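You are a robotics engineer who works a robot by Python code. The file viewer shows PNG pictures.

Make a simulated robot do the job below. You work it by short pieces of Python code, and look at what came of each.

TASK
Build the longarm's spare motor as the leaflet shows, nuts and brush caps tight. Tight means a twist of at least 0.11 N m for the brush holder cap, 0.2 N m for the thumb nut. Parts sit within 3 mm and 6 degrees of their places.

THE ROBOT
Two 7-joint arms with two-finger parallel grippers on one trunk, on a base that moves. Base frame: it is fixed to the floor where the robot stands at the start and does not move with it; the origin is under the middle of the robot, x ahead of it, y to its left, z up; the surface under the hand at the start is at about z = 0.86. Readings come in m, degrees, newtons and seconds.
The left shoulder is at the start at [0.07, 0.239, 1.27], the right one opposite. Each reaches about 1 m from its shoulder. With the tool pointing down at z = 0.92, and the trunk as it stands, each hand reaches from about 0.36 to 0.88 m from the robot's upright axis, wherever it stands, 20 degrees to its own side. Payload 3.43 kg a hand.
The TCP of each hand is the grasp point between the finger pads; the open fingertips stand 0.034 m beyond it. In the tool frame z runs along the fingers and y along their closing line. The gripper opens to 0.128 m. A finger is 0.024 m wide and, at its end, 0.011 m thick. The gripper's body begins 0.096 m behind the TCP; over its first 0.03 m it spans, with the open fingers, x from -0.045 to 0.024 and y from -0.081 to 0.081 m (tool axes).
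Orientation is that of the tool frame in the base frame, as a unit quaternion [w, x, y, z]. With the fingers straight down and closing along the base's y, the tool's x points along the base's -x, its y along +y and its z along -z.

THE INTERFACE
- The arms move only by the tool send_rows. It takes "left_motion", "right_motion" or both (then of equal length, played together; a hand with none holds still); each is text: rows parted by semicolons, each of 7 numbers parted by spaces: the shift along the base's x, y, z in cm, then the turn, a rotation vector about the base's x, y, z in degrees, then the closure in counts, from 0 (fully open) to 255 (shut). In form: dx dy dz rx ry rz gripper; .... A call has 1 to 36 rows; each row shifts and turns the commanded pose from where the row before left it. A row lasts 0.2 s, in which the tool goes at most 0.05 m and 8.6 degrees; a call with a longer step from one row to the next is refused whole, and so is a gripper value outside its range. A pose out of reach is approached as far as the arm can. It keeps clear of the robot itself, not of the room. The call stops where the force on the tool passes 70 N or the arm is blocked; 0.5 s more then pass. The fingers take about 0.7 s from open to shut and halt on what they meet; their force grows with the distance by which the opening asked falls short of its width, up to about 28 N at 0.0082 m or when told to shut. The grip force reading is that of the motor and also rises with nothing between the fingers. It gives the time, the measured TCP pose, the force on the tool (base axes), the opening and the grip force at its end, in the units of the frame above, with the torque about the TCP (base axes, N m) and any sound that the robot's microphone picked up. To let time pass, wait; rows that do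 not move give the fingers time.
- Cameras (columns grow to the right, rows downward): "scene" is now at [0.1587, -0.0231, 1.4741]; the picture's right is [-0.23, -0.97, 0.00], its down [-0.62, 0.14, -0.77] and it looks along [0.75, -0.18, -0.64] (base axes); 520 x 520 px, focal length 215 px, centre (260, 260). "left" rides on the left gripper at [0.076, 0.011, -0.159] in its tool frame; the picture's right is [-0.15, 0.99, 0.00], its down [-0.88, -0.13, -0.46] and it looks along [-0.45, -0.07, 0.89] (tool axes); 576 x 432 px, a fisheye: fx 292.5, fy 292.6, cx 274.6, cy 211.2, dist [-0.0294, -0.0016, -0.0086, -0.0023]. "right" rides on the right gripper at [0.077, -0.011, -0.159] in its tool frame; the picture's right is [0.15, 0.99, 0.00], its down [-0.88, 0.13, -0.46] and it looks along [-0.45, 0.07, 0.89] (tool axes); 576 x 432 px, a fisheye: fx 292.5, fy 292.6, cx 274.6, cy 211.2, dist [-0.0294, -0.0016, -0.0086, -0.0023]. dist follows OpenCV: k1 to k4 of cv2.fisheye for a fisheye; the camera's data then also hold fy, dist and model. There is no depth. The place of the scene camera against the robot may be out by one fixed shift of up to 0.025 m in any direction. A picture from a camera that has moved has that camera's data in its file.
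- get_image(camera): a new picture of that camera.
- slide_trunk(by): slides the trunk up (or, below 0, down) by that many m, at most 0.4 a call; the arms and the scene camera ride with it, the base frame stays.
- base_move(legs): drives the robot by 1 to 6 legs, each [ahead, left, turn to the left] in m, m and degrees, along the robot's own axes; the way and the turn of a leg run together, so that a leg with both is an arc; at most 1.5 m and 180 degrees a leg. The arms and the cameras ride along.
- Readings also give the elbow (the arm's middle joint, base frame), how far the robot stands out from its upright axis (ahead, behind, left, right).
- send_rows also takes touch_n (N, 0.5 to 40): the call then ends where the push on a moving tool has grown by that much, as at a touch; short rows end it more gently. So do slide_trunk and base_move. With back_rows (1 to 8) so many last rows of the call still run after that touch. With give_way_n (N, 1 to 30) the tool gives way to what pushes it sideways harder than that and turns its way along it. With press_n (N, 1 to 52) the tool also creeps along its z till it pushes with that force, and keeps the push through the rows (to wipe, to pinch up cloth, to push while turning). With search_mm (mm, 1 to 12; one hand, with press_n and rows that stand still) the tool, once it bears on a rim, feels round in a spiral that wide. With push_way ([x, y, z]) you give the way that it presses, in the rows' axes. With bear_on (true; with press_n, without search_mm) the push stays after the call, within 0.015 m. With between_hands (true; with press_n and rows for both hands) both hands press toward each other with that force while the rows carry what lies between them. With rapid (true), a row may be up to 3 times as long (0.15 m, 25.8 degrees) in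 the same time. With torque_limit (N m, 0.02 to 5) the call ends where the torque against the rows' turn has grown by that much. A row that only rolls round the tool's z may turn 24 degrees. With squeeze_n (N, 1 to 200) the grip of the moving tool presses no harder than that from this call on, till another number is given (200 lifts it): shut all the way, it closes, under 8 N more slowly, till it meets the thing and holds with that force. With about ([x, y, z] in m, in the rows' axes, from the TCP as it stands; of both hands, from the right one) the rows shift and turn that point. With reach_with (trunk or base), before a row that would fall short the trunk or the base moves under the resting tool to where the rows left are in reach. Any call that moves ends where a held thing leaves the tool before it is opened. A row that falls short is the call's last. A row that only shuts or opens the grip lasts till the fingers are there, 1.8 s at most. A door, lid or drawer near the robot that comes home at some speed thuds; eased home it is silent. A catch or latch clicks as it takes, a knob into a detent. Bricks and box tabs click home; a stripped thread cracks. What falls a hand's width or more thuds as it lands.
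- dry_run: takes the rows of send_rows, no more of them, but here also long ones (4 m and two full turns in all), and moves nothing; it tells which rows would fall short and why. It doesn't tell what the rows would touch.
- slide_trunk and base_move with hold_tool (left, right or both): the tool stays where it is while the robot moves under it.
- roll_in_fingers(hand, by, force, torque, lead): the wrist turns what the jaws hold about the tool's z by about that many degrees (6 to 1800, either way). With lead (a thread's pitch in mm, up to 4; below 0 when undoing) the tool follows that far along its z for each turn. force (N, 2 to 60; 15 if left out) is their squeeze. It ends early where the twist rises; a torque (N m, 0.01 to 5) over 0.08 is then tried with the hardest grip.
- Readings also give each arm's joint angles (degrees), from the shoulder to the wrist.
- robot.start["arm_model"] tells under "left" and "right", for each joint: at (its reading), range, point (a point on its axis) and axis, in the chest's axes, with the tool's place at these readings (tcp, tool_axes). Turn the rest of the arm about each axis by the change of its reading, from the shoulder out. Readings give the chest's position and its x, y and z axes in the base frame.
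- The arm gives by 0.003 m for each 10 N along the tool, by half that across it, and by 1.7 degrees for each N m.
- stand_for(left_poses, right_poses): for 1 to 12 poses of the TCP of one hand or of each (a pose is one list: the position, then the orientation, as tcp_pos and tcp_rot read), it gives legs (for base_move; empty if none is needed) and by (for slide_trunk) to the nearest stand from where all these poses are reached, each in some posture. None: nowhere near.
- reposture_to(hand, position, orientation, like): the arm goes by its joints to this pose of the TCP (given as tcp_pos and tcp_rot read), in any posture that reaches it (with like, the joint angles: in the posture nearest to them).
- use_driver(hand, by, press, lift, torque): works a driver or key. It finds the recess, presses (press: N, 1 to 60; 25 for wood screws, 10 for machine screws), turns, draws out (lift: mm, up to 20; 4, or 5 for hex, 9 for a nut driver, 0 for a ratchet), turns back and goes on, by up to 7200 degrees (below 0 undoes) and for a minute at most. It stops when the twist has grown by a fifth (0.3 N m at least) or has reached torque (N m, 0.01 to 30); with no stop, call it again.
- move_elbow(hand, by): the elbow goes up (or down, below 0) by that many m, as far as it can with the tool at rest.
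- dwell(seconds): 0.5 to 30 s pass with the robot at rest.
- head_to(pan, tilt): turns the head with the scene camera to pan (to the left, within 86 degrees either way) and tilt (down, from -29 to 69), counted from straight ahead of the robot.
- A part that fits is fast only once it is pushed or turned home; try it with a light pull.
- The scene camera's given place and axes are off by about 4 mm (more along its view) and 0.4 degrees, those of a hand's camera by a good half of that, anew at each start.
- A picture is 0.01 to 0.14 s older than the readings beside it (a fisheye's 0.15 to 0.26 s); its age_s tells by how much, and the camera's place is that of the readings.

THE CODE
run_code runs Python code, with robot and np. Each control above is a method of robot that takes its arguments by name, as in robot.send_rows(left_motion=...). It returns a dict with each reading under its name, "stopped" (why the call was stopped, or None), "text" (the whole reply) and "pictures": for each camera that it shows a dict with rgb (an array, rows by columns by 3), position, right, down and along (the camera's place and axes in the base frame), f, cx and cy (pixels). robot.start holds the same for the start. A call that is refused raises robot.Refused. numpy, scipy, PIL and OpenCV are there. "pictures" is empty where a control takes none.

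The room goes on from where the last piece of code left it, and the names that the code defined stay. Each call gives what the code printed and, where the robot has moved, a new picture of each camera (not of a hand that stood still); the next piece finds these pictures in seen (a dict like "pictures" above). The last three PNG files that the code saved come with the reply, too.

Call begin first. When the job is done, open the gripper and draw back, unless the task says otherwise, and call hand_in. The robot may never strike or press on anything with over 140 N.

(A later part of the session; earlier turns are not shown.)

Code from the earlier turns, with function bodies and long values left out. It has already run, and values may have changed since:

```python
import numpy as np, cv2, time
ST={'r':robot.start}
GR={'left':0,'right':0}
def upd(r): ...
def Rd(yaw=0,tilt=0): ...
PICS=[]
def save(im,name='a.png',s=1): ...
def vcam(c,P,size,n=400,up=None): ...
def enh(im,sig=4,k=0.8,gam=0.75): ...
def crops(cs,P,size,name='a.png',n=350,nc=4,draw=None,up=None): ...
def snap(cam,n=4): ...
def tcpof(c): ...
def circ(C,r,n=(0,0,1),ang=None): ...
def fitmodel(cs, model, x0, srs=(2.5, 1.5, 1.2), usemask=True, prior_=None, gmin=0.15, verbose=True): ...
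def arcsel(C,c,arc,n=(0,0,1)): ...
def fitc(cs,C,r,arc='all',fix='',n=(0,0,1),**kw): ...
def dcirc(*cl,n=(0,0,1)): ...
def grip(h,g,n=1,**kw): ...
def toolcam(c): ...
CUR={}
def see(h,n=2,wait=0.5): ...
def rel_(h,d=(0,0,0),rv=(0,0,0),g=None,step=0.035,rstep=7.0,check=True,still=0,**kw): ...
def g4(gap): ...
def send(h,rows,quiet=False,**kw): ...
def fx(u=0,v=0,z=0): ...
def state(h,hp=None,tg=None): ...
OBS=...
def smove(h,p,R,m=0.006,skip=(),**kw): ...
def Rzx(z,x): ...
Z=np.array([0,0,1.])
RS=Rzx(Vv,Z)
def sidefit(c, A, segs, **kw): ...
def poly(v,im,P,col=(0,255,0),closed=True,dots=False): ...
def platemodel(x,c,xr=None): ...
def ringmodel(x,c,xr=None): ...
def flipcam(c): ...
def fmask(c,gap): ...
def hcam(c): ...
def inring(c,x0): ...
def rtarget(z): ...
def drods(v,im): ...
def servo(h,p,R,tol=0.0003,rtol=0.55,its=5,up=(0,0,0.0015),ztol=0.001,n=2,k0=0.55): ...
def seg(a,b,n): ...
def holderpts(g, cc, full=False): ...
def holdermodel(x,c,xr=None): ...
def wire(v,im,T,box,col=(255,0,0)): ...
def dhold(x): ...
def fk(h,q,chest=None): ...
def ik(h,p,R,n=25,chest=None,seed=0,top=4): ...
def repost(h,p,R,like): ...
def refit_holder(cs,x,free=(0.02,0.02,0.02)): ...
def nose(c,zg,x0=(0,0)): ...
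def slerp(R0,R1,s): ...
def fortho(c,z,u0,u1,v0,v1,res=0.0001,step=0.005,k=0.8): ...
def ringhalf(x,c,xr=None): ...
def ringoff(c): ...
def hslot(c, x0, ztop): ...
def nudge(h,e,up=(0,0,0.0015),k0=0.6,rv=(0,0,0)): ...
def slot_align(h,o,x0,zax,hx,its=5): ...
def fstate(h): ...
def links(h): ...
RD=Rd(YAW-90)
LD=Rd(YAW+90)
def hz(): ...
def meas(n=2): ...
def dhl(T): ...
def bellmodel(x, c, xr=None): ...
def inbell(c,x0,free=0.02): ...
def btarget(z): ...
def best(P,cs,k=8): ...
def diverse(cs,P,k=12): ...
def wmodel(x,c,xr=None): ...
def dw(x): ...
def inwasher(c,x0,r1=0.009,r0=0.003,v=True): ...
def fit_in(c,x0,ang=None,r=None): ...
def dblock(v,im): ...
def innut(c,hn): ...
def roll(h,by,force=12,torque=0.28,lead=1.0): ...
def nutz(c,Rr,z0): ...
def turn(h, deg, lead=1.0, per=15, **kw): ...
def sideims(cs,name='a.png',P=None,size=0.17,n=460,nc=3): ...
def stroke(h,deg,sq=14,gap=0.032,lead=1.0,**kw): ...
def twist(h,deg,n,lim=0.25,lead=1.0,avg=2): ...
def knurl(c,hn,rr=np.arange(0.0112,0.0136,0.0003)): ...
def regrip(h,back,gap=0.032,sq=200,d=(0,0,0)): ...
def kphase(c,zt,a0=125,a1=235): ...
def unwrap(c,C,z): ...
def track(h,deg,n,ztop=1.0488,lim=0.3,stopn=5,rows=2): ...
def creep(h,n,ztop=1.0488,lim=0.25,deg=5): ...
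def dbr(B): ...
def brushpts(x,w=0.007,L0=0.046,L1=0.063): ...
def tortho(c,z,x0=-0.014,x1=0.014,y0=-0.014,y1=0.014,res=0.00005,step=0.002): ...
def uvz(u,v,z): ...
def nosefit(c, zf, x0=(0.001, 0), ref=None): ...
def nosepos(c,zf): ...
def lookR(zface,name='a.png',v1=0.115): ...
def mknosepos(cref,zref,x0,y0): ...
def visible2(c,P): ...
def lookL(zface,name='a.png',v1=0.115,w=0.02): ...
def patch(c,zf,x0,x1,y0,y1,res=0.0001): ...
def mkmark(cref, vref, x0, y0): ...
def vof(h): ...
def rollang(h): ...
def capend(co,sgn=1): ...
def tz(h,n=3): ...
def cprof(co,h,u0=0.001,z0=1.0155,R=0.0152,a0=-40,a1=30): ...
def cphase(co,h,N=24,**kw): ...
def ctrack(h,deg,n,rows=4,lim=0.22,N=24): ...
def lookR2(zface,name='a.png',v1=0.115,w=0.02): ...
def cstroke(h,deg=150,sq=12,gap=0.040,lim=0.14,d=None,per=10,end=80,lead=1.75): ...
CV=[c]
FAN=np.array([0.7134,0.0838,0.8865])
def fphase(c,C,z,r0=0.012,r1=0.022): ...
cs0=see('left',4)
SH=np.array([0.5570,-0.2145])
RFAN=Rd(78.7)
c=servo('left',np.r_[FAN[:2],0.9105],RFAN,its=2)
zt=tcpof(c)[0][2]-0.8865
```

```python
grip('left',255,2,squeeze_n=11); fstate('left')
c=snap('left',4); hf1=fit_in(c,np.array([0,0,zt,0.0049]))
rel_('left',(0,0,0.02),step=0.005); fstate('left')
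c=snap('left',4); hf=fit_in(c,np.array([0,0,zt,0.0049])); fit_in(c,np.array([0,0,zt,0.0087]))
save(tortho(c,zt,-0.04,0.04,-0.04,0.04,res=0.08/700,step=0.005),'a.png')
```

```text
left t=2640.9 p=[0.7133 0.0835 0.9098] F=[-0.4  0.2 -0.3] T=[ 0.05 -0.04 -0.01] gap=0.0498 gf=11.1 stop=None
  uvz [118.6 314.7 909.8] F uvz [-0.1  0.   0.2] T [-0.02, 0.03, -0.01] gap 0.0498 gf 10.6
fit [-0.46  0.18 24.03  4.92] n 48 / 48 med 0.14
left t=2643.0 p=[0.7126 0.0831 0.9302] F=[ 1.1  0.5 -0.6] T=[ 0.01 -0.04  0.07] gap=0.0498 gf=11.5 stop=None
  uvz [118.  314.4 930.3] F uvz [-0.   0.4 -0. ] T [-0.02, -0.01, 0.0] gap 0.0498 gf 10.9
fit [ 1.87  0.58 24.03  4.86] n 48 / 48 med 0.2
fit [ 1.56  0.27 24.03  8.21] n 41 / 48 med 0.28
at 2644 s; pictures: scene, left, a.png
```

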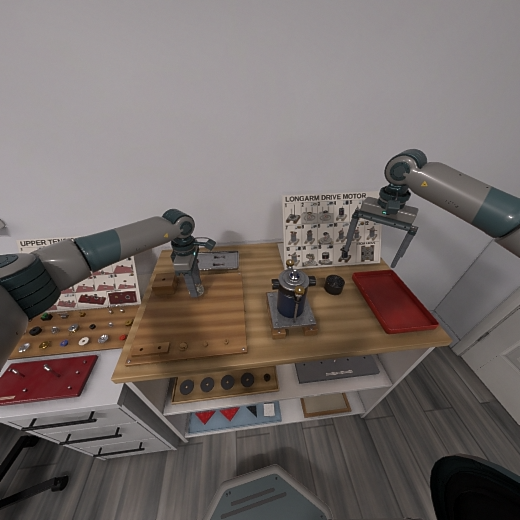

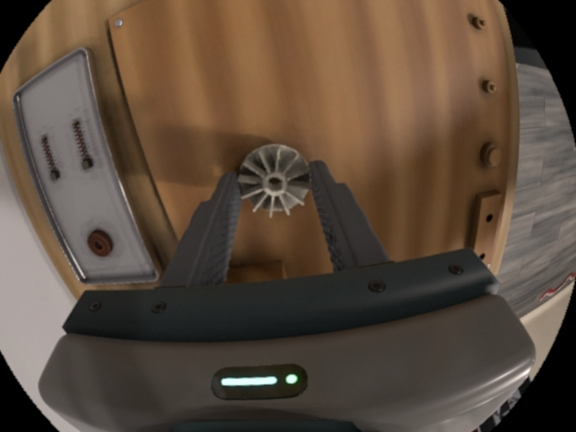

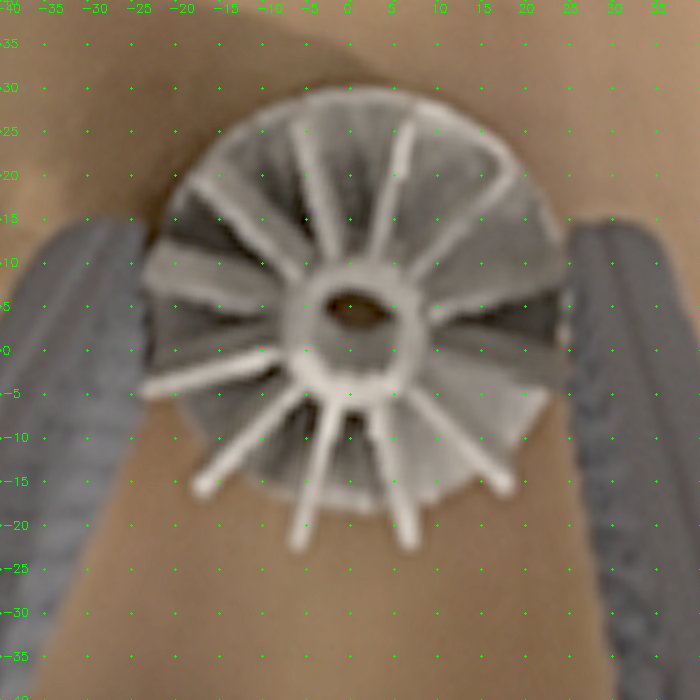

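```python
def fanfit(c,x0=(0,0,0.024)):
    tc=toolcam(c); g=c['rgb'].astype(np.float32).mean(2)
    # blade-top centre lines give x,y ; blade tips give scale
    a=fit_in(c,np.array([x0[0],x0[1],x0[2],0.0049])); return a
upd(robot.dwell(seconds=1)); c=snap('left',4); hf=fit_in(c,np.array([0.002,0,zt,0.0049]))
r=send('left',[[0,0,-0.1,0,0,0,255]]*20,touch_n=2); c=state('left'); hf=fit_in(c,np.array([0.002,0,zt,0.0049]))
save(tortho(c,zt,-0.04,0.04,-0.04,0.04,res=0.08/700,step=0.005),'a.png')
```

```text
fit [ 1.87  0.58 24.03  4.84] n 47 / 48 med 0.21
left t=2648.8 p=[0.714  0.0826 0.9156] F=[ 0.  -1.3  1. ] T=[ 0.   -0.02 -0.04] gap=0.0498 gf=11.1 stop=stopped in row 17 (left hand): the force on the tool changed by as much as was asked; the commanded pose n
state 854 p=[713.47  83.53 915.74] rd=[712.8  83.7 915.5] F=[ 0.4 -0.   0.3] T=[0.02, -0.02, 0.01] gap=0.0498
fit [ 1.8   0.53 24.03  4.8 ] n 48 / 48 med 0.15
at 2650 s; pictures: scene, left, a.png
```

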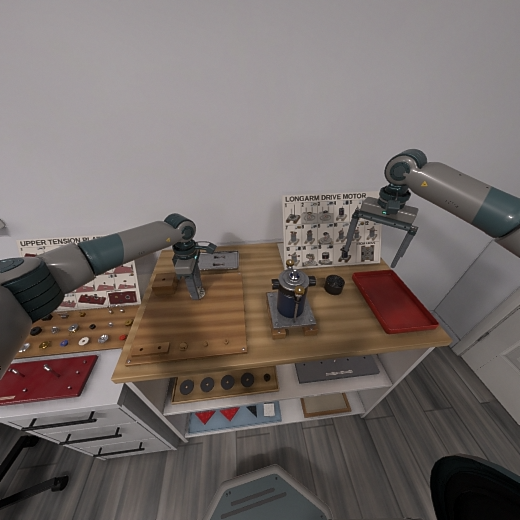

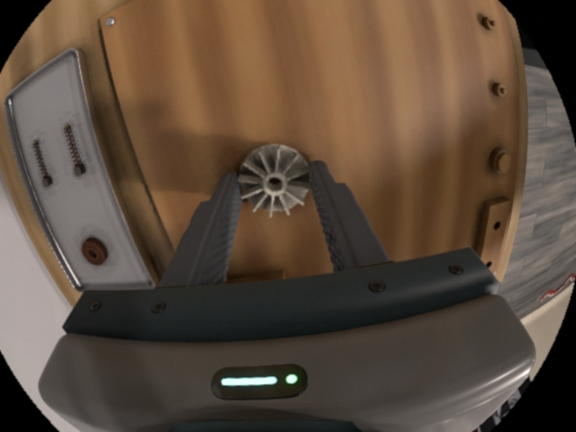

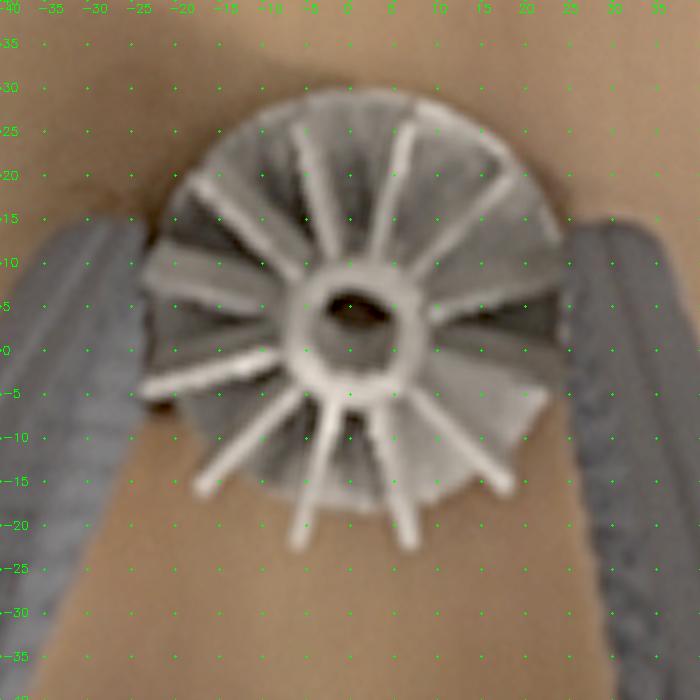

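```python
grip('left',g4(0.062),3,quiet=True)
c=see('left',4); x=fitc([c],FAN,0.0049,fix='z',usemask=False); FAN2=x[:3].copy(); print(fphase(c,FAN2,0.8855))
rel_('left',(0,0,-0.007),step=0.002,touch_n=3)
c=servo('left',np.r_[FAN2[:2],0.9072],RFAN,its=2,ztol=0.0005)
zt=tcpof(c)[0][2]-0.8865
grip('left',255,2,squeeze_n=14); fstate('left')
c=snap('left',4); hf1=fit_in(c,np.array([0,0,zt,0.0049]))
for k in range(4):
    send('left',[[0,0,0.1,0,0,0,255]]*4,quiet=True); fstate('left')
    c=snap('left',3); hf=fit_in(c,np.array([0,0,zt,0.0049]))
save(tortho(c,zt,-0.04,0.04,-0.04,0.04,res=0.08/700,step=0.005),'a.png')
```

```text
fit [713.45  83.93 886.5    4.83] n 69 / 72 med 0.11
(np.float64(3.4), np.float64(13.5))
left t=2652.5 p=[0.7136 0.0837 0.9078] F=[ 0.2 -0.5  0.1] T=[0.03 0.01 0.  ] gap=0.0622 gf=0.0 stop=None
  servo 856 40 [-0.32  0.48 -1.14] [-0.13 -0.11  0.04]
  servo 857 45 [ 0.07  0.13 -1.81] [-0.15 -0.11  0.05]
  servo 858 36 [-0.54 -0.69  1.35] [-0.09 -0.08  0.1 ]
left t=2656.7 p=[0.7131 0.0859 0.9055] F=[-0.5  0.7  0. ] T=[ 0.03 -0.01  0.01] gap=0.0495 gf=14.2 stop=None
  uvz [118.3 317.  905.5] F uvz [-0.2  0.4  0.4] T [-0.02, 0.0, 0.0] gap 0.0495 gf 14.1
fit [ 0.27  0.18 19.35  4.88] n 48 / 48 med 0.13
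  uvz [119.3 316.6 910.9] F uvz [-0.4 -0.1 -0.6] T [0.01, 0.01, 0.01] gap 0.0495 gf 14.1
fit [ 0.31  0.15 19.35  4.89] n 48 / 48 med 0.13
  uvz [119.1 315.6 914.2] F uvz [-0.1  0.  -0.4] T [0.01, 0.0, 0.01] gap 0.0495 gf 14.2
fit [ 0.31  0.13 19.35  4.89] n 48 / 48 med 0.13
  uvz [117.3 315.5 918.1] F uvz [ 0.  -0.1  0. ] T [-0.03, 0.0, 0.01] gap 0.0495 gf 13.4
fit [ 0.31  0.16 19.35  4.89] n 48 / 48 med 0.12
  uvz [119.4 315.5 923.6] F uvz [ 0.3  0.1 -0.2] T [0.01, 0.01, 0.02] gap 0.0495 gf 14.3
fit [ 0.35  0.12 19.35  4.87] n 47 / 48 med 0.14
at 2666 s; pictures: scene, left, a.png
```

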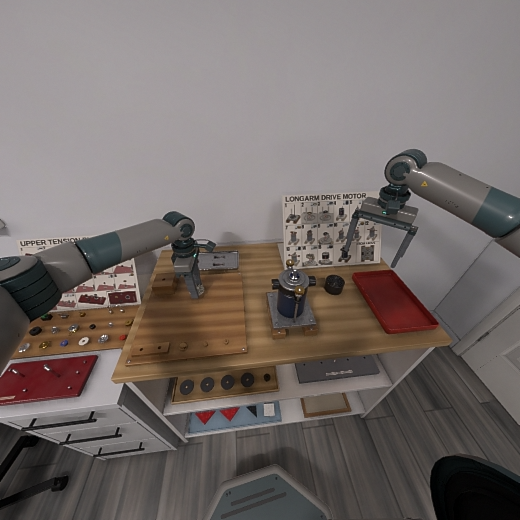

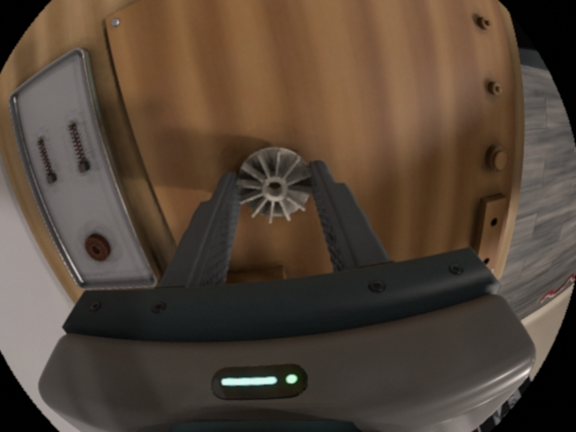

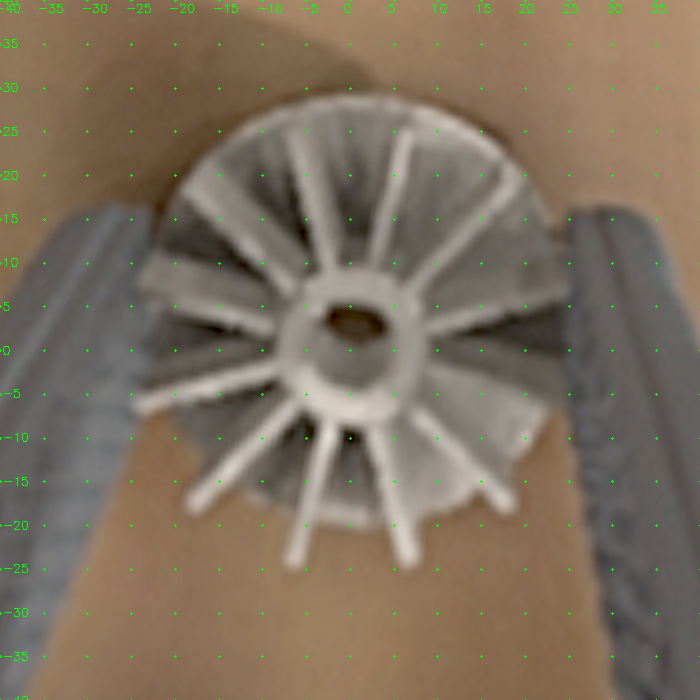

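```python
send('left',[[0,0,1.5,0,0,0,255],[0,0,-1.5,0,0,0,255],[0,0,1.5,0,0,0,255],[0,1.5,-1.0,0,0,0,255],[0,-1.5,0,0,0,0,255],[0,0,-0.5,0,0,0,255]],quiet=True); fstate('left')
c=snap('left',4); hf=fit_in(c,np.array([0,0,zt,0.0049]))
```

```text
uvz [119.5 315.8 923.8] F uvz [-0.2 -0.4 -0. ] T [-0.02, 0.0, 0.01] gap 0.0495 gf 14.2
fit [ 0.34  0.16 19.35  4.88] n 48 / 48 med 0.1
at 2668 s; pictures: scene
```

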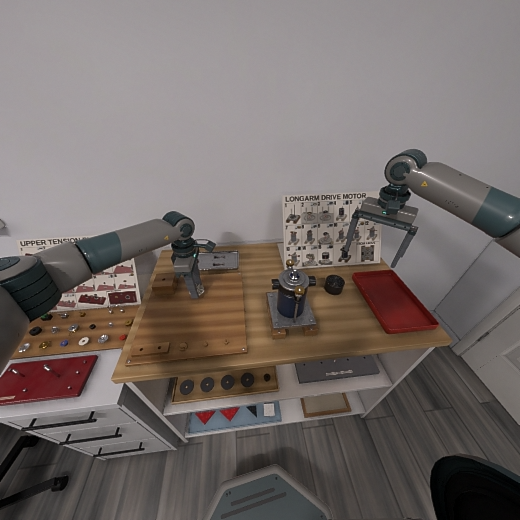

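```python
OBS.pop('fan'); CUR.pop('left',None); CUR.pop('right',None)
smove('right',fx(0,-0.17,1.08),RD,quiet=True)
smove('right',fx(0,-0.125,0.995),RS,quiet=True,g=g4(0.1))
RF2=Rd(55)
smove('left',np.r_[FAN[:2],1.135],RFAN,quiet=True,step=0.02)
smove('left',np.r_[SH,1.135],RF2,quiet=True,step=0.02)
c=snap('left',4); hf=fit_in(c,np.array([0,0,zt,0.0049]))
hp=np.array([hf[0],hf[1],0.034]); 
def tgt(z,R): return np.r_[SH,z]-R@np.r_[hp[:2],0]
smove('left',tgt(1.108,RF2),RF2,quiet=True,step=0.01)
c=servo('left',tgt(1.1075,RF2),RF2,n=4,tol=0.00025)
cr=snap('right',6)
v=vcam(cr,np.r_[SH,1.065],0.11,700,Z); save(np.hstack([enh(v['rgb'],sig=7),tortho(c,zt,-0.02,0.02,-0.02,0.02,res=0.04/700,step=0.005)[:700]]),'a.png')
```

```text
fit [ 1.07  0.12 19.35  5.39] n 48 / 48 med 0.09
  servo 866 171 [0.81 0.5  0.22] [ 0.11 -0.06 -0.11]
  servo 867 173 [0.31 0.42 0.27] [ 0.11 -0.05 -0.11]
  servo 868 173 [ 0.84  0.37 -0.57] [ 0.09 -0.02 -0.12]
  servo 869 170 [0.27 0.54 0.19] [ 0.07 -0.05 -0.14]
  servo 870 169 [ 0.11 -0.47  0.13] [ 0.11 -0.02 -0.11]
  servo 871 173 [-0.17 -0.47  0.12] [ 0.08 -0.05 -0.13]
at 2689 s; pictures: scene, right, left, a.png
```

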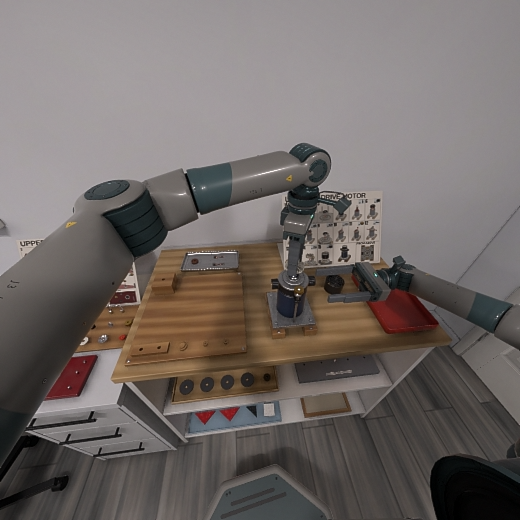

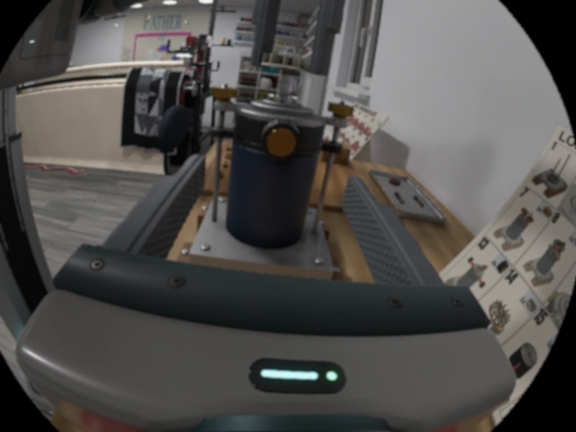

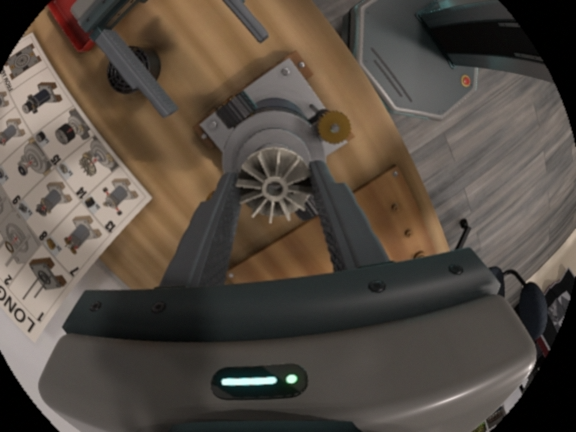

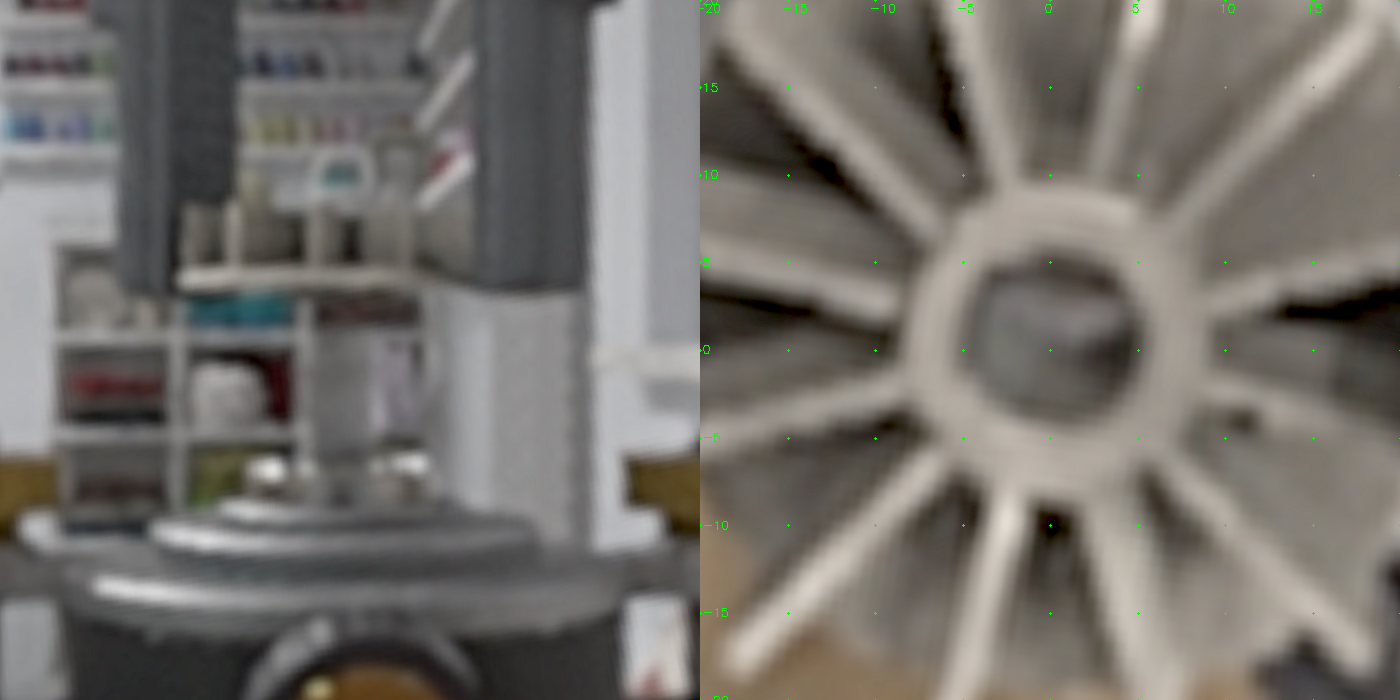

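```python
for cc in (PICS[-9] if False else c,): fit_in(cc,np.array([0.0005,0,zt,0.0088]))
hp=np.array([0.0006,0.0001,0.034])
r=send('left',[[0,0,-0.08,0,0,0,255]]*12,touch_n=2); c=state('left',hp,np.r_[SH,1.0686])
fit_in(c,np.array([0.0005,0,zt,0.0088]))
cr=snap('right',6)
v=vcam(cr,np.r_[SH,1.065],0.11,700,Z); save(np.hstack([enh(v['rgb'],sig=7),tortho(c,zt,-0.02,0.02,-0.02,0.02,res=0.04/700,step=0.005)[:700]]),'a.png')
```

```text
fit [ 0.78  0.33 19.35  8.75] n 43 / 48 med 0.21
left t=2691.2 p=[ 0.5572 -0.2138  1.1029] F=[-0.1  0.6 -0.4] T=[-0.02  0.03  0.02] gap=0.0495 gf=14.1 stop=stopped in row 9 (left hand): the force on the tool changed by as much as was asked; the commanded pose
state 873 p=[ 557.55 -213.76 1102.04] rd=[ 557.2 -213.9 1103. ] F=[-0.2 -0.1 -0.4] T=[0.0, 0.01, 0.01] gap=0.0495 part-tgt=[ 0.13  0.26 -0.56]
fit [ 0.75  0.43 19.35  8.77] n 45 / 48 med 0.24
at 2692 s; pictures: scene, left, a.png
```

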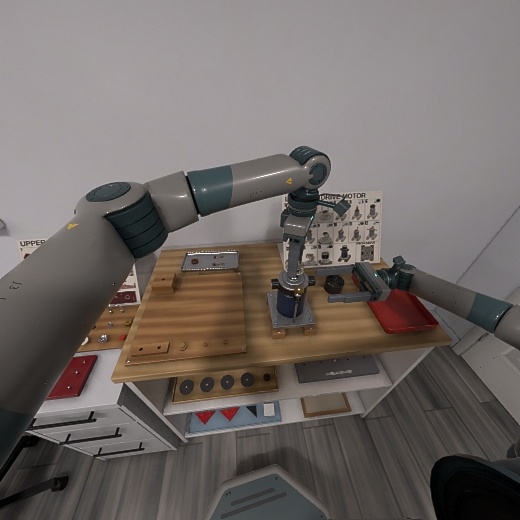

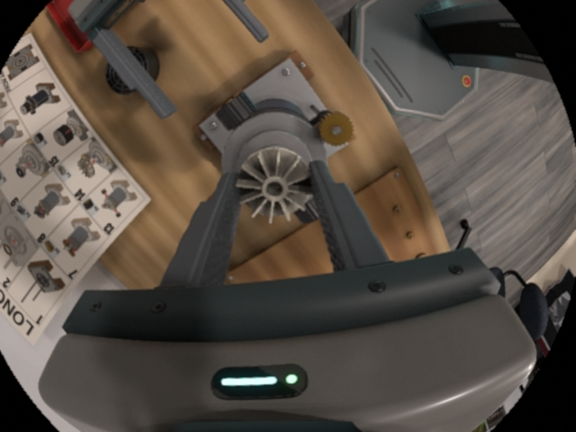

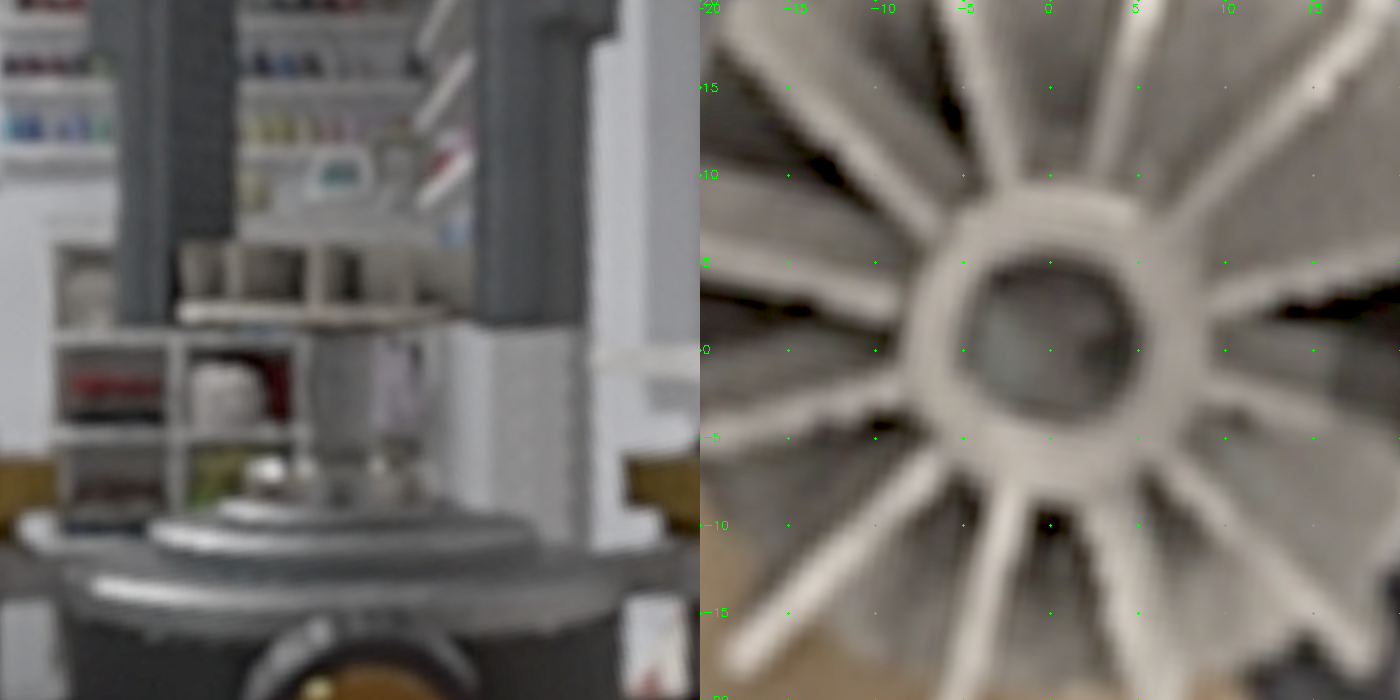

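```python
for i in range(5):
    send('left',[[0,0,-0.03,0,0,0,255]]*2,quiet=True); c=state('left',hp,np.r_[SH,1.0686])
    if ST['r']['left_mean force'][2]>3: break
fit_in(c,np.array([0.0005,0,zt,0.0088]))
cr=snap('right',6)
v=vcam(cr,np.r_[SH,1.065],0.11,700,Z); save(np.hstack([enh(v['rgb'],sig=7),tortho(c,zt,-0.02,0.02,-0.02,0.02,res=0.04/700,step=0.005)[:700]]),'a.png')
```

```text
state 875 p=[ 557.55 -213.74 1102.06] rd=[ 557.2 -213.9 1103. ] F=[-0.3  0.  -0. ] T=[0.04, 0.02, -0.02] gap=0.0495 part-tgt=[ 0.13  0.28 -0.54]
state 876 p=[ 557.47 -213.52 1101.05] rd=[ 557.6 -214.2 1101.3] F=[-0.  -0.2 -0.3] T=[-0.03, 0.03, 0.03] gap=0.0495 part-tgt=[-0.01  0.47 -1.55]
state 877 p=[ 557.5  -213.53 1101.03] rd=[ 557.6 -214.2 1101.3] F=[-0.1 -0.3 -0.4] T=[-0.01, -0.02, -0.01] gap=0.0495 part-tgt=[ 0.02  0.46 -1.57]
state 878 p=[ 557.92 -213.76 1099.97] rd=[ 557.4 -214.3 1100.5] F=[-0.5 -0.1  0. ] T=[-0.01, 0.02, 0.04] gap=0.0495 part-tgt=[ 0.43  0.25 -2.63]
state 879 p=[ 557.85 -213.8  1099.91] rd=[ 557.4 -214.3 1100.5] F=[-0.6 -0.2 -0.1] T=[-0.06, 0.01, -0.02] gap=0.0495 part-tgt=[ 0.38  0.21 -2.69]
fit [ 0.74  0.4  19.35  8.78] n 44 / 48 med 0.27
at 2699 s; pictures: scene, a.png
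```

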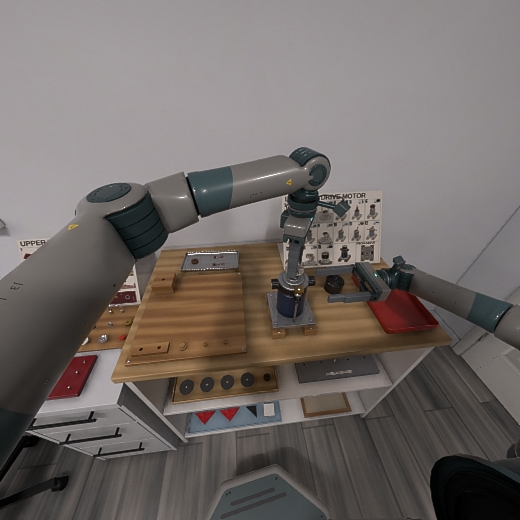

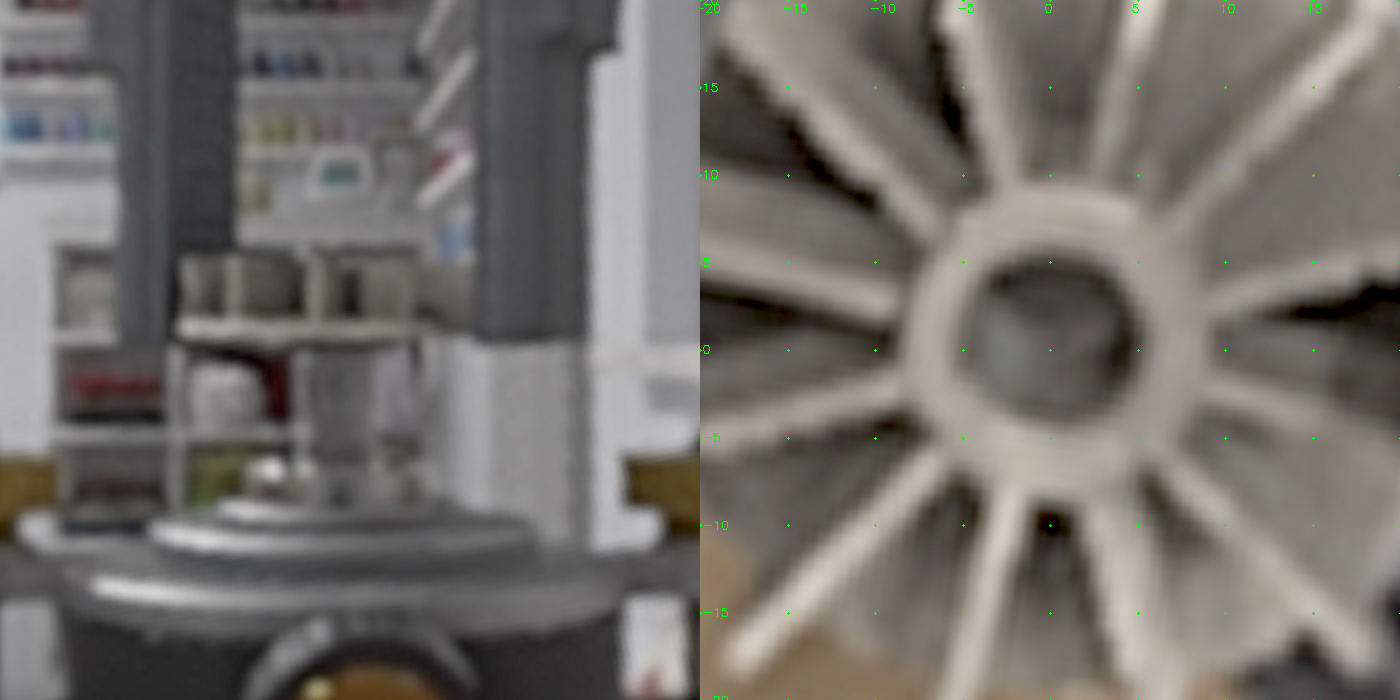

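```python
r=send('left',[[0,0,-0.1,0,0,0,255]]*22,touch_n=3); c=state('left',hp,np.r_[SH,1.0474])
fit_in(c,np.array([0.0005,0,zt,0.0088]))
cr=snap('right',6)
v=vcam(cr,np.r_[SH,1.065],0.11,700,Z); save(np.hstack([enh(v['rgb'],sig=7),tortho(c,zt,-0.02,0.02,-0.02,0.02,res=0.04/700,step=0.005)[:700]]),'a.png')
```

```text
left t=2703.3 p=[ 0.5575 -0.2137  1.0826] F=[0.1 0.2 1.1] T=[-0.01 -0.01 -0.05] gap=0.0495 gf=14.0 stop=stopped in row 21 (left hand): the force on the tool changed by as much as was asked; the commanded pose n
state 881 p=[ 557.69 -213.62 1082.16] rd=[ 557.6 -213.7 1082.6] F=[-0.3 -0.2  0.2] T=[0.01, -0.01, 0.03] gap=0.0495 part-tgt=[0.27 0.41 0.76]
fit [ 0.65  0.23 19.35  8.97] n 41 / 48 med 0.25
at 2704 s; pictures: scene, left, a.png
```

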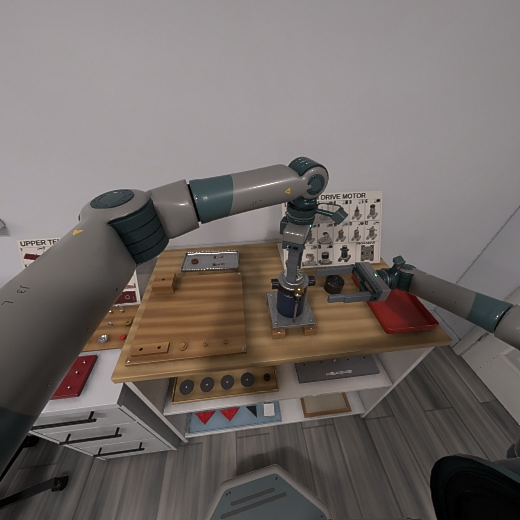

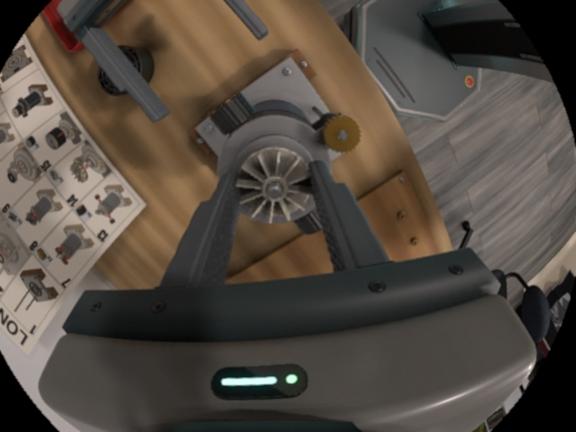

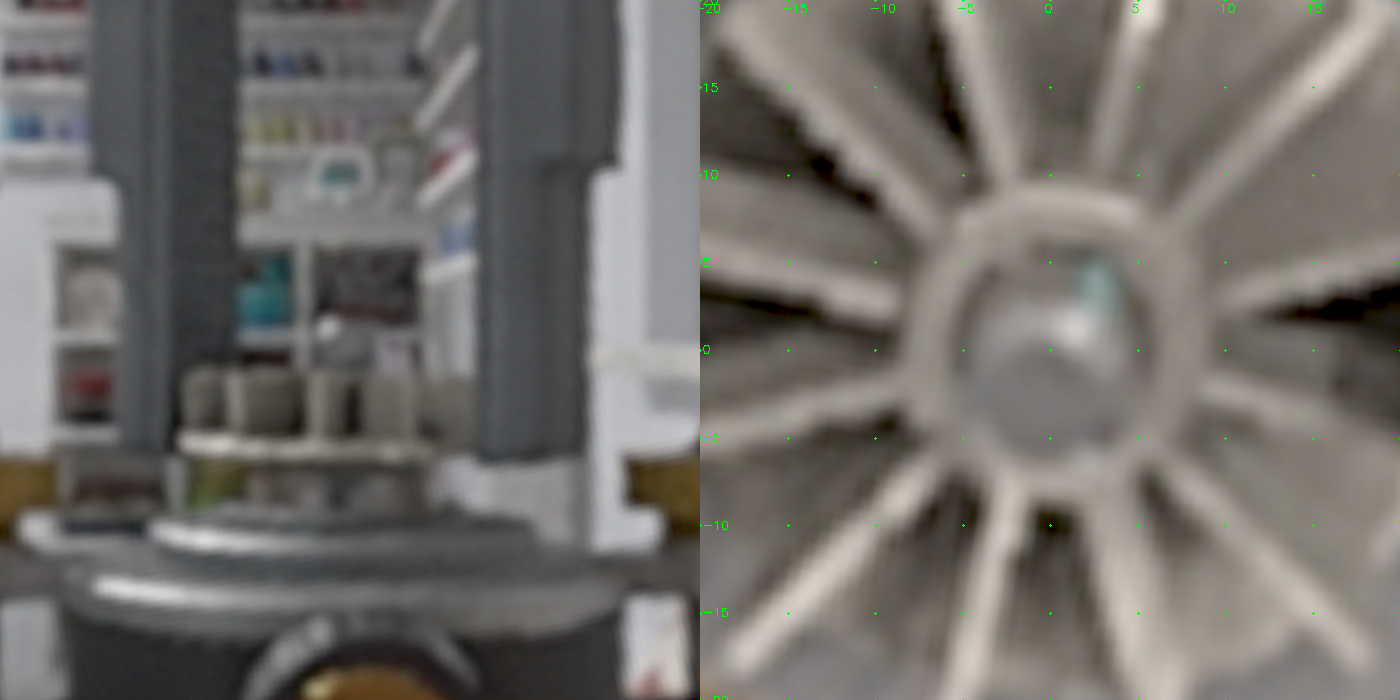

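```python
for i in range(7):
    send('left',[[0,0,-0.04,0,0,0,255]]*2,quiet=True); c=state('left',hp,np.r_[SH,1.0474])
    if ST['r']['left_mean force'][2]>8: break
fit_in(c,np.array([0.0005,0,zt,0.0088]))
cr=snap('right',6)
v=vcam(cr,np.r_[SH,1.065],0.11,700,Z); save(np.hstack([enh(v['rgb'],sig=7),tortho(c,zt,-0.02,0.02,-0.02,0.02,res=0.04/700,step=0.005)[:700]]),'a.png')
```

```text
state 883 p=[ 557.65 -213.4  1082.16] rd=[ 557.3 -213.6 1082.6] F=[ 0.4 -0.1  2.8] T=[-0.05, -0.05, 0.0] gap=0.0495 part-tgt=[0.27 0.59 0.76]
state 884 p=[ 557.61 -213.4  1082.16] rd=[ 557.3 -213.6 1082.6] F=[ 0.7 -0.5  2.6] T=[-0.02, -0.06, -0.01] gap=0.0495 part-tgt=[0.23 0.6  0.76]
state 885 p=[ 557.59 -213.23 1082.17] rd=[ 557.2 -213.6 1082.6] F=[ 0.8 -0.6  5. ] T=[0.0, -0.06, 0.01] gap=0.0495 part-tgt=[0.25 0.73 0.77]
state 886 p=[ 557.71 -213.38 1082.4 ] rd=[ 557.1 -213.5 1082.5] F=[ 1.  -0.7  7.2] T=[-0.03, -0.04, -0.03] gap=0.0495 part-tgt=[0.38 0.6  1.  ]
state 887 p=[ 557.74 -213.37 1082.4 ] rd=[ 557.1 -213.5 1082.5] F=[ 0.8 -0.6  8.8] T=[0.0, -0.11, 0.0] gap=0.0495 part-tgt=[0.42 0.61 1.  ]
fit [ 0.55  0.14 19.35  9.05] n 42 / 48 med 0.28
at 2711 s; pictures: scene, a.png
```

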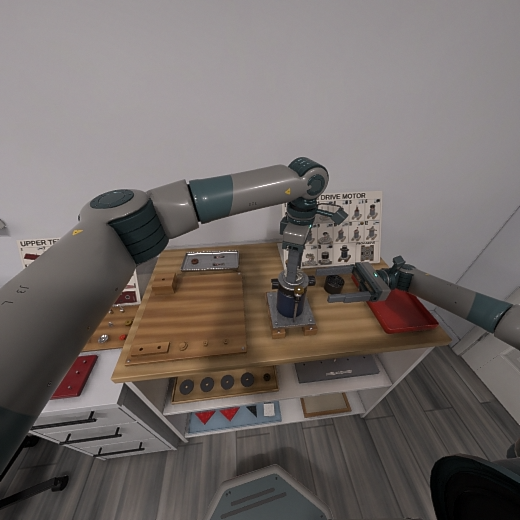

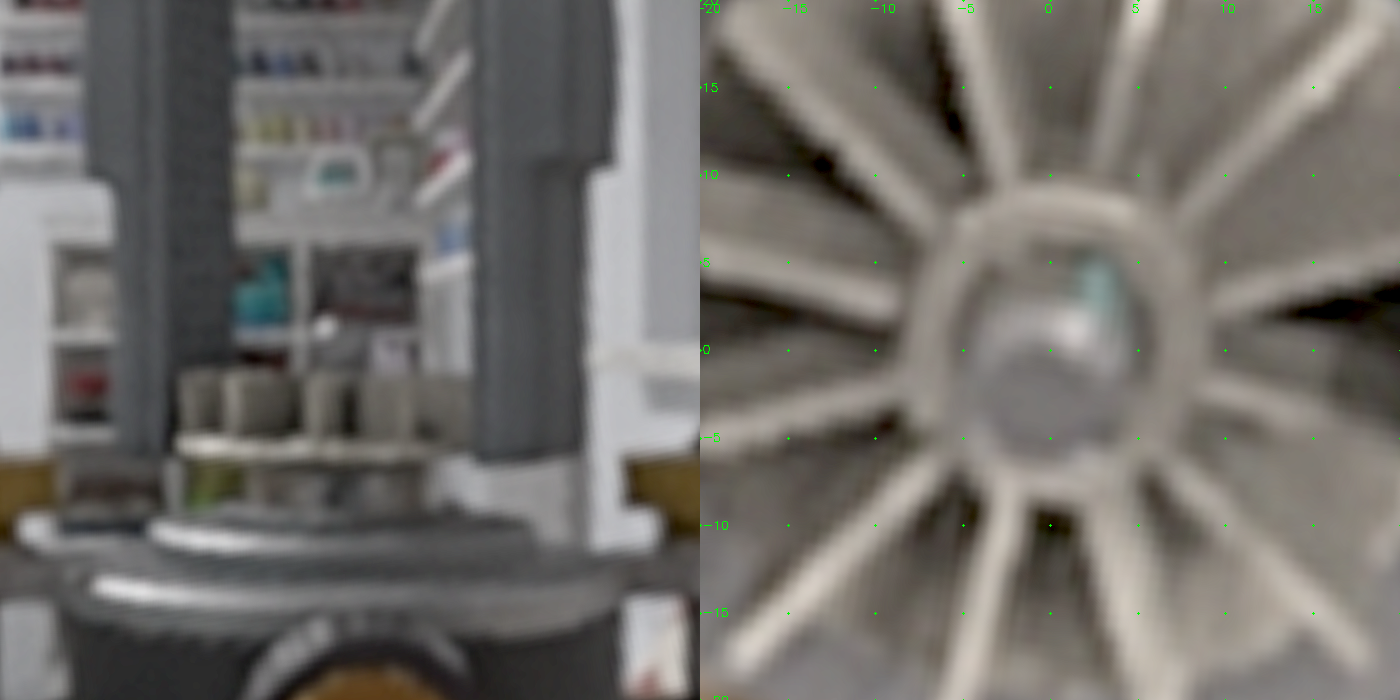

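```python
send('left',[[0,0,0.1,0,0,0,255]]*3,quiet=True); fstate('left')
grip('left',g4(0.062),3,quiet=True); fstate('left')
rel_('left',(0,0,0.03),step=0.008)
c=see('left',4); cr=snap('right',6)
x=fitc([c],np.r_[SH,1.062],0.0088,fix='z',usemask=False)
v=vcam(cr,np.r_[SH,1.055],0.11,700,Z); v2=vcam(c,np.r_[SH,1.055],0.1,700); save(np.hstack([enh(v['rgb'],sig=7),enh(v2['rgb'],sig=7)]),'a.png')
```

```text
uvz [  -0.3    1.  1082.6] F uvz [ 0.9 -0.6  2.6] T [0.01, -0.02, 0.01] gap 0.0495 gf 13.8
  uvz [  -0.1    0.4 1082.2] F uvz [-0.3  0.  -0. ] T [0.0, -0.02, 0.01] gap 0.0617 gf 0.0
left t=2715.2 p=[ 0.5577 -0.2135  1.1113] F=[ 0.6 -0.1  0.5] T=[ 0.   -0.03  0.02] gap=0.0617 gf=0.0 stop=None
fit [ 556.98 -214.08 1062.      9.12] n 62 / 72 med 0.28
at 2716 s; pictures: scene, left, a.png
```

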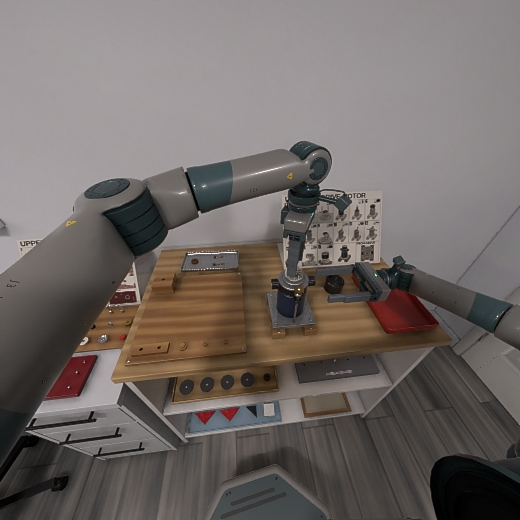

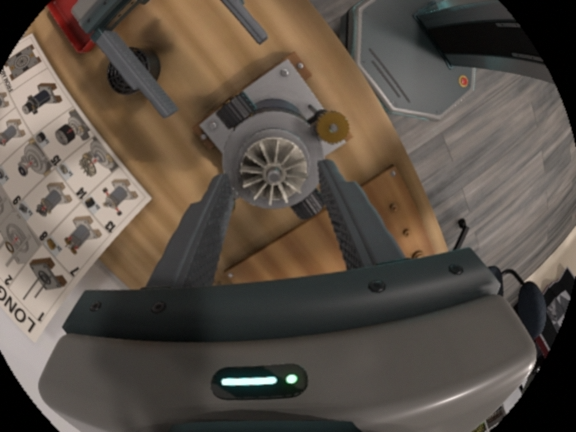

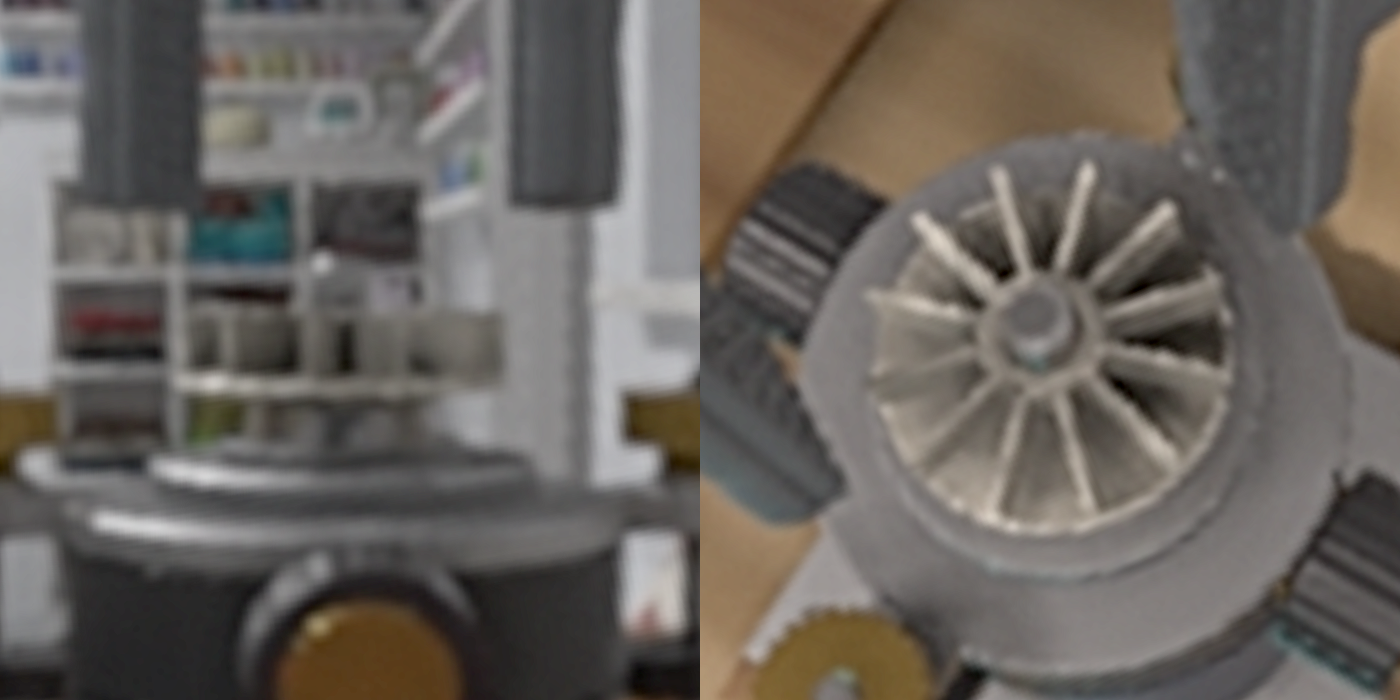

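```python
OBS['fanM']=('c',SH,0.027,1.04,1.063)
smove('left',np.r_[SH,1.15],RF2,quiet=True)
smove('left',np.array([0.60,0.05,1.15]),LD,quiet=True)
xc=fitc(CV,np.array([0.630,-0.418,0.90]),0.032,arc='far')
crops(CV,np.array([0.63,-0.418,0.89]),0.09,n=420,nc=3,draw=dcirc(xc,np.r_[xc[:2],0.86,xc[3]]))
```

```text
fit [ 629.94 -417.45  902.63   32.15] n 116 / 175 med 0.25
at 2719 s; pictures: scene, left, a.png
```

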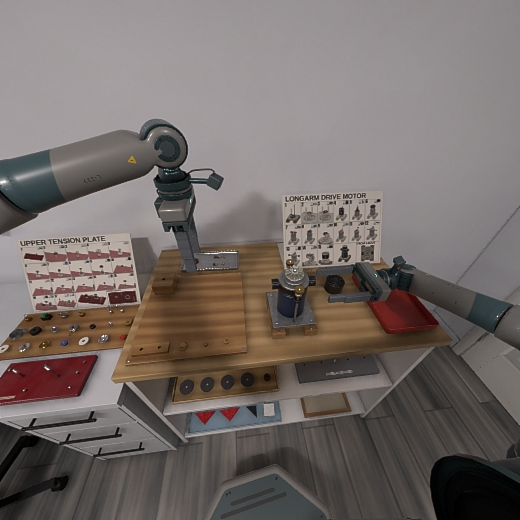

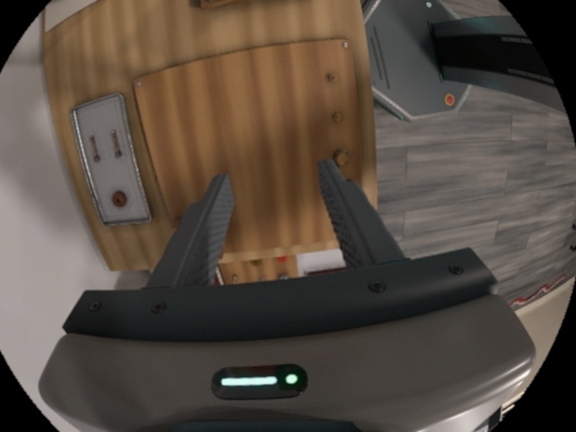

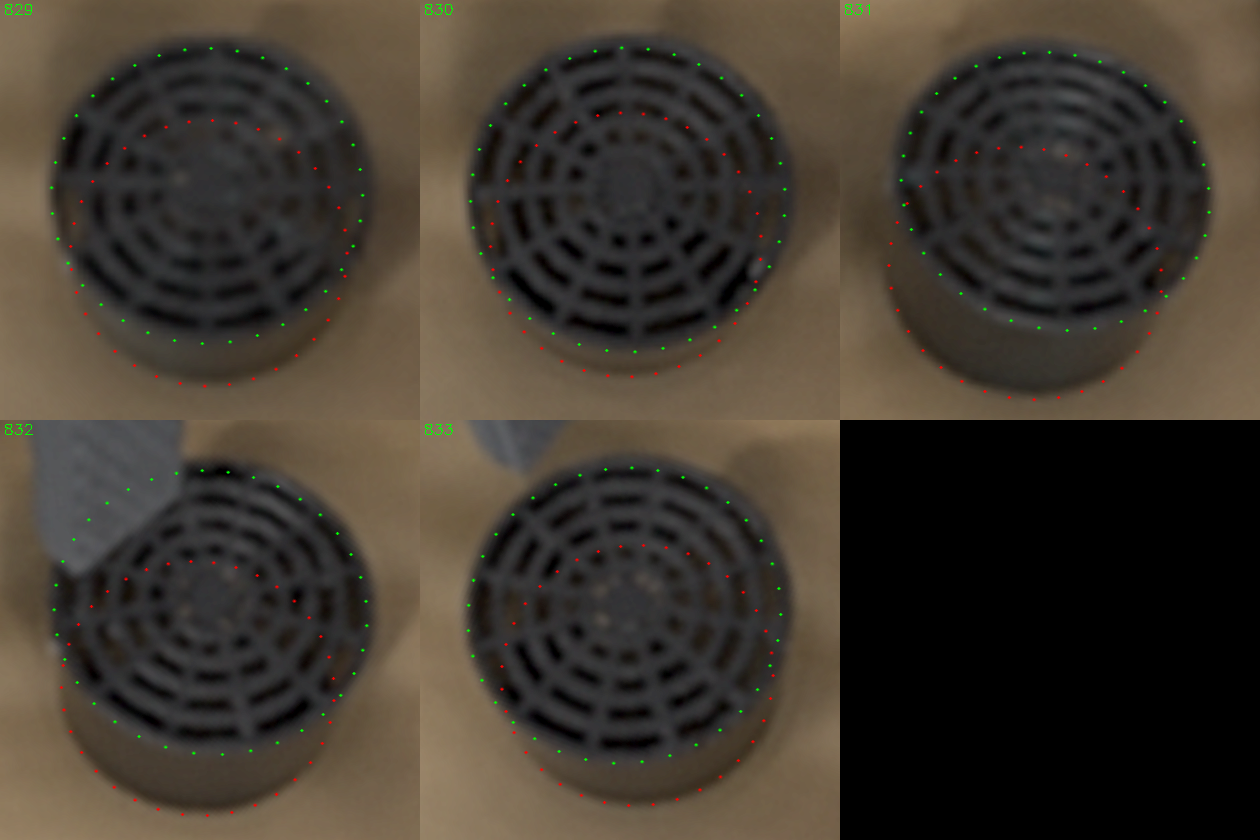

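```python
def cylfit(cs,x0,zb=0.86,**kw):
    def model(x,c,xr=None):
        xx=x if xr is None else xr
        a1=arcsel(xx[:3],c,'far'); a2=arcsel(xx[:3],c,np.arange(-50,51,5.))
        P=np.r_[circ(x[:3],x[3],(0,0,1),a1),circ(np.r_[x[:2],zb],x[3],(0,0,1),a2)]
        T=np.r_[circ([0,0,0],1,(0,0,1),a1+np.pi/2),circ([0,0,0],1,(0,0,1),a2+np.pi/2)]; return P,T
    return fitmodel(cs,model,np.array(x0),prior_=[0.02]*4,**kw)
xc=cylfit(CV,[0.6315,-0.4185,0.902,0.0335])
crops(CV,np.array([0.63,-0.418,0.89]),0.09,n=420,nc=3,draw=dcirc(xc,np.r_[xc[:2],0.86,xc[3]]))
```

```text
fit [ 631.81 -418.53  899.98   33.57] n 201 / 280 med 0.27
at 2719 s; pictures: a.png
```

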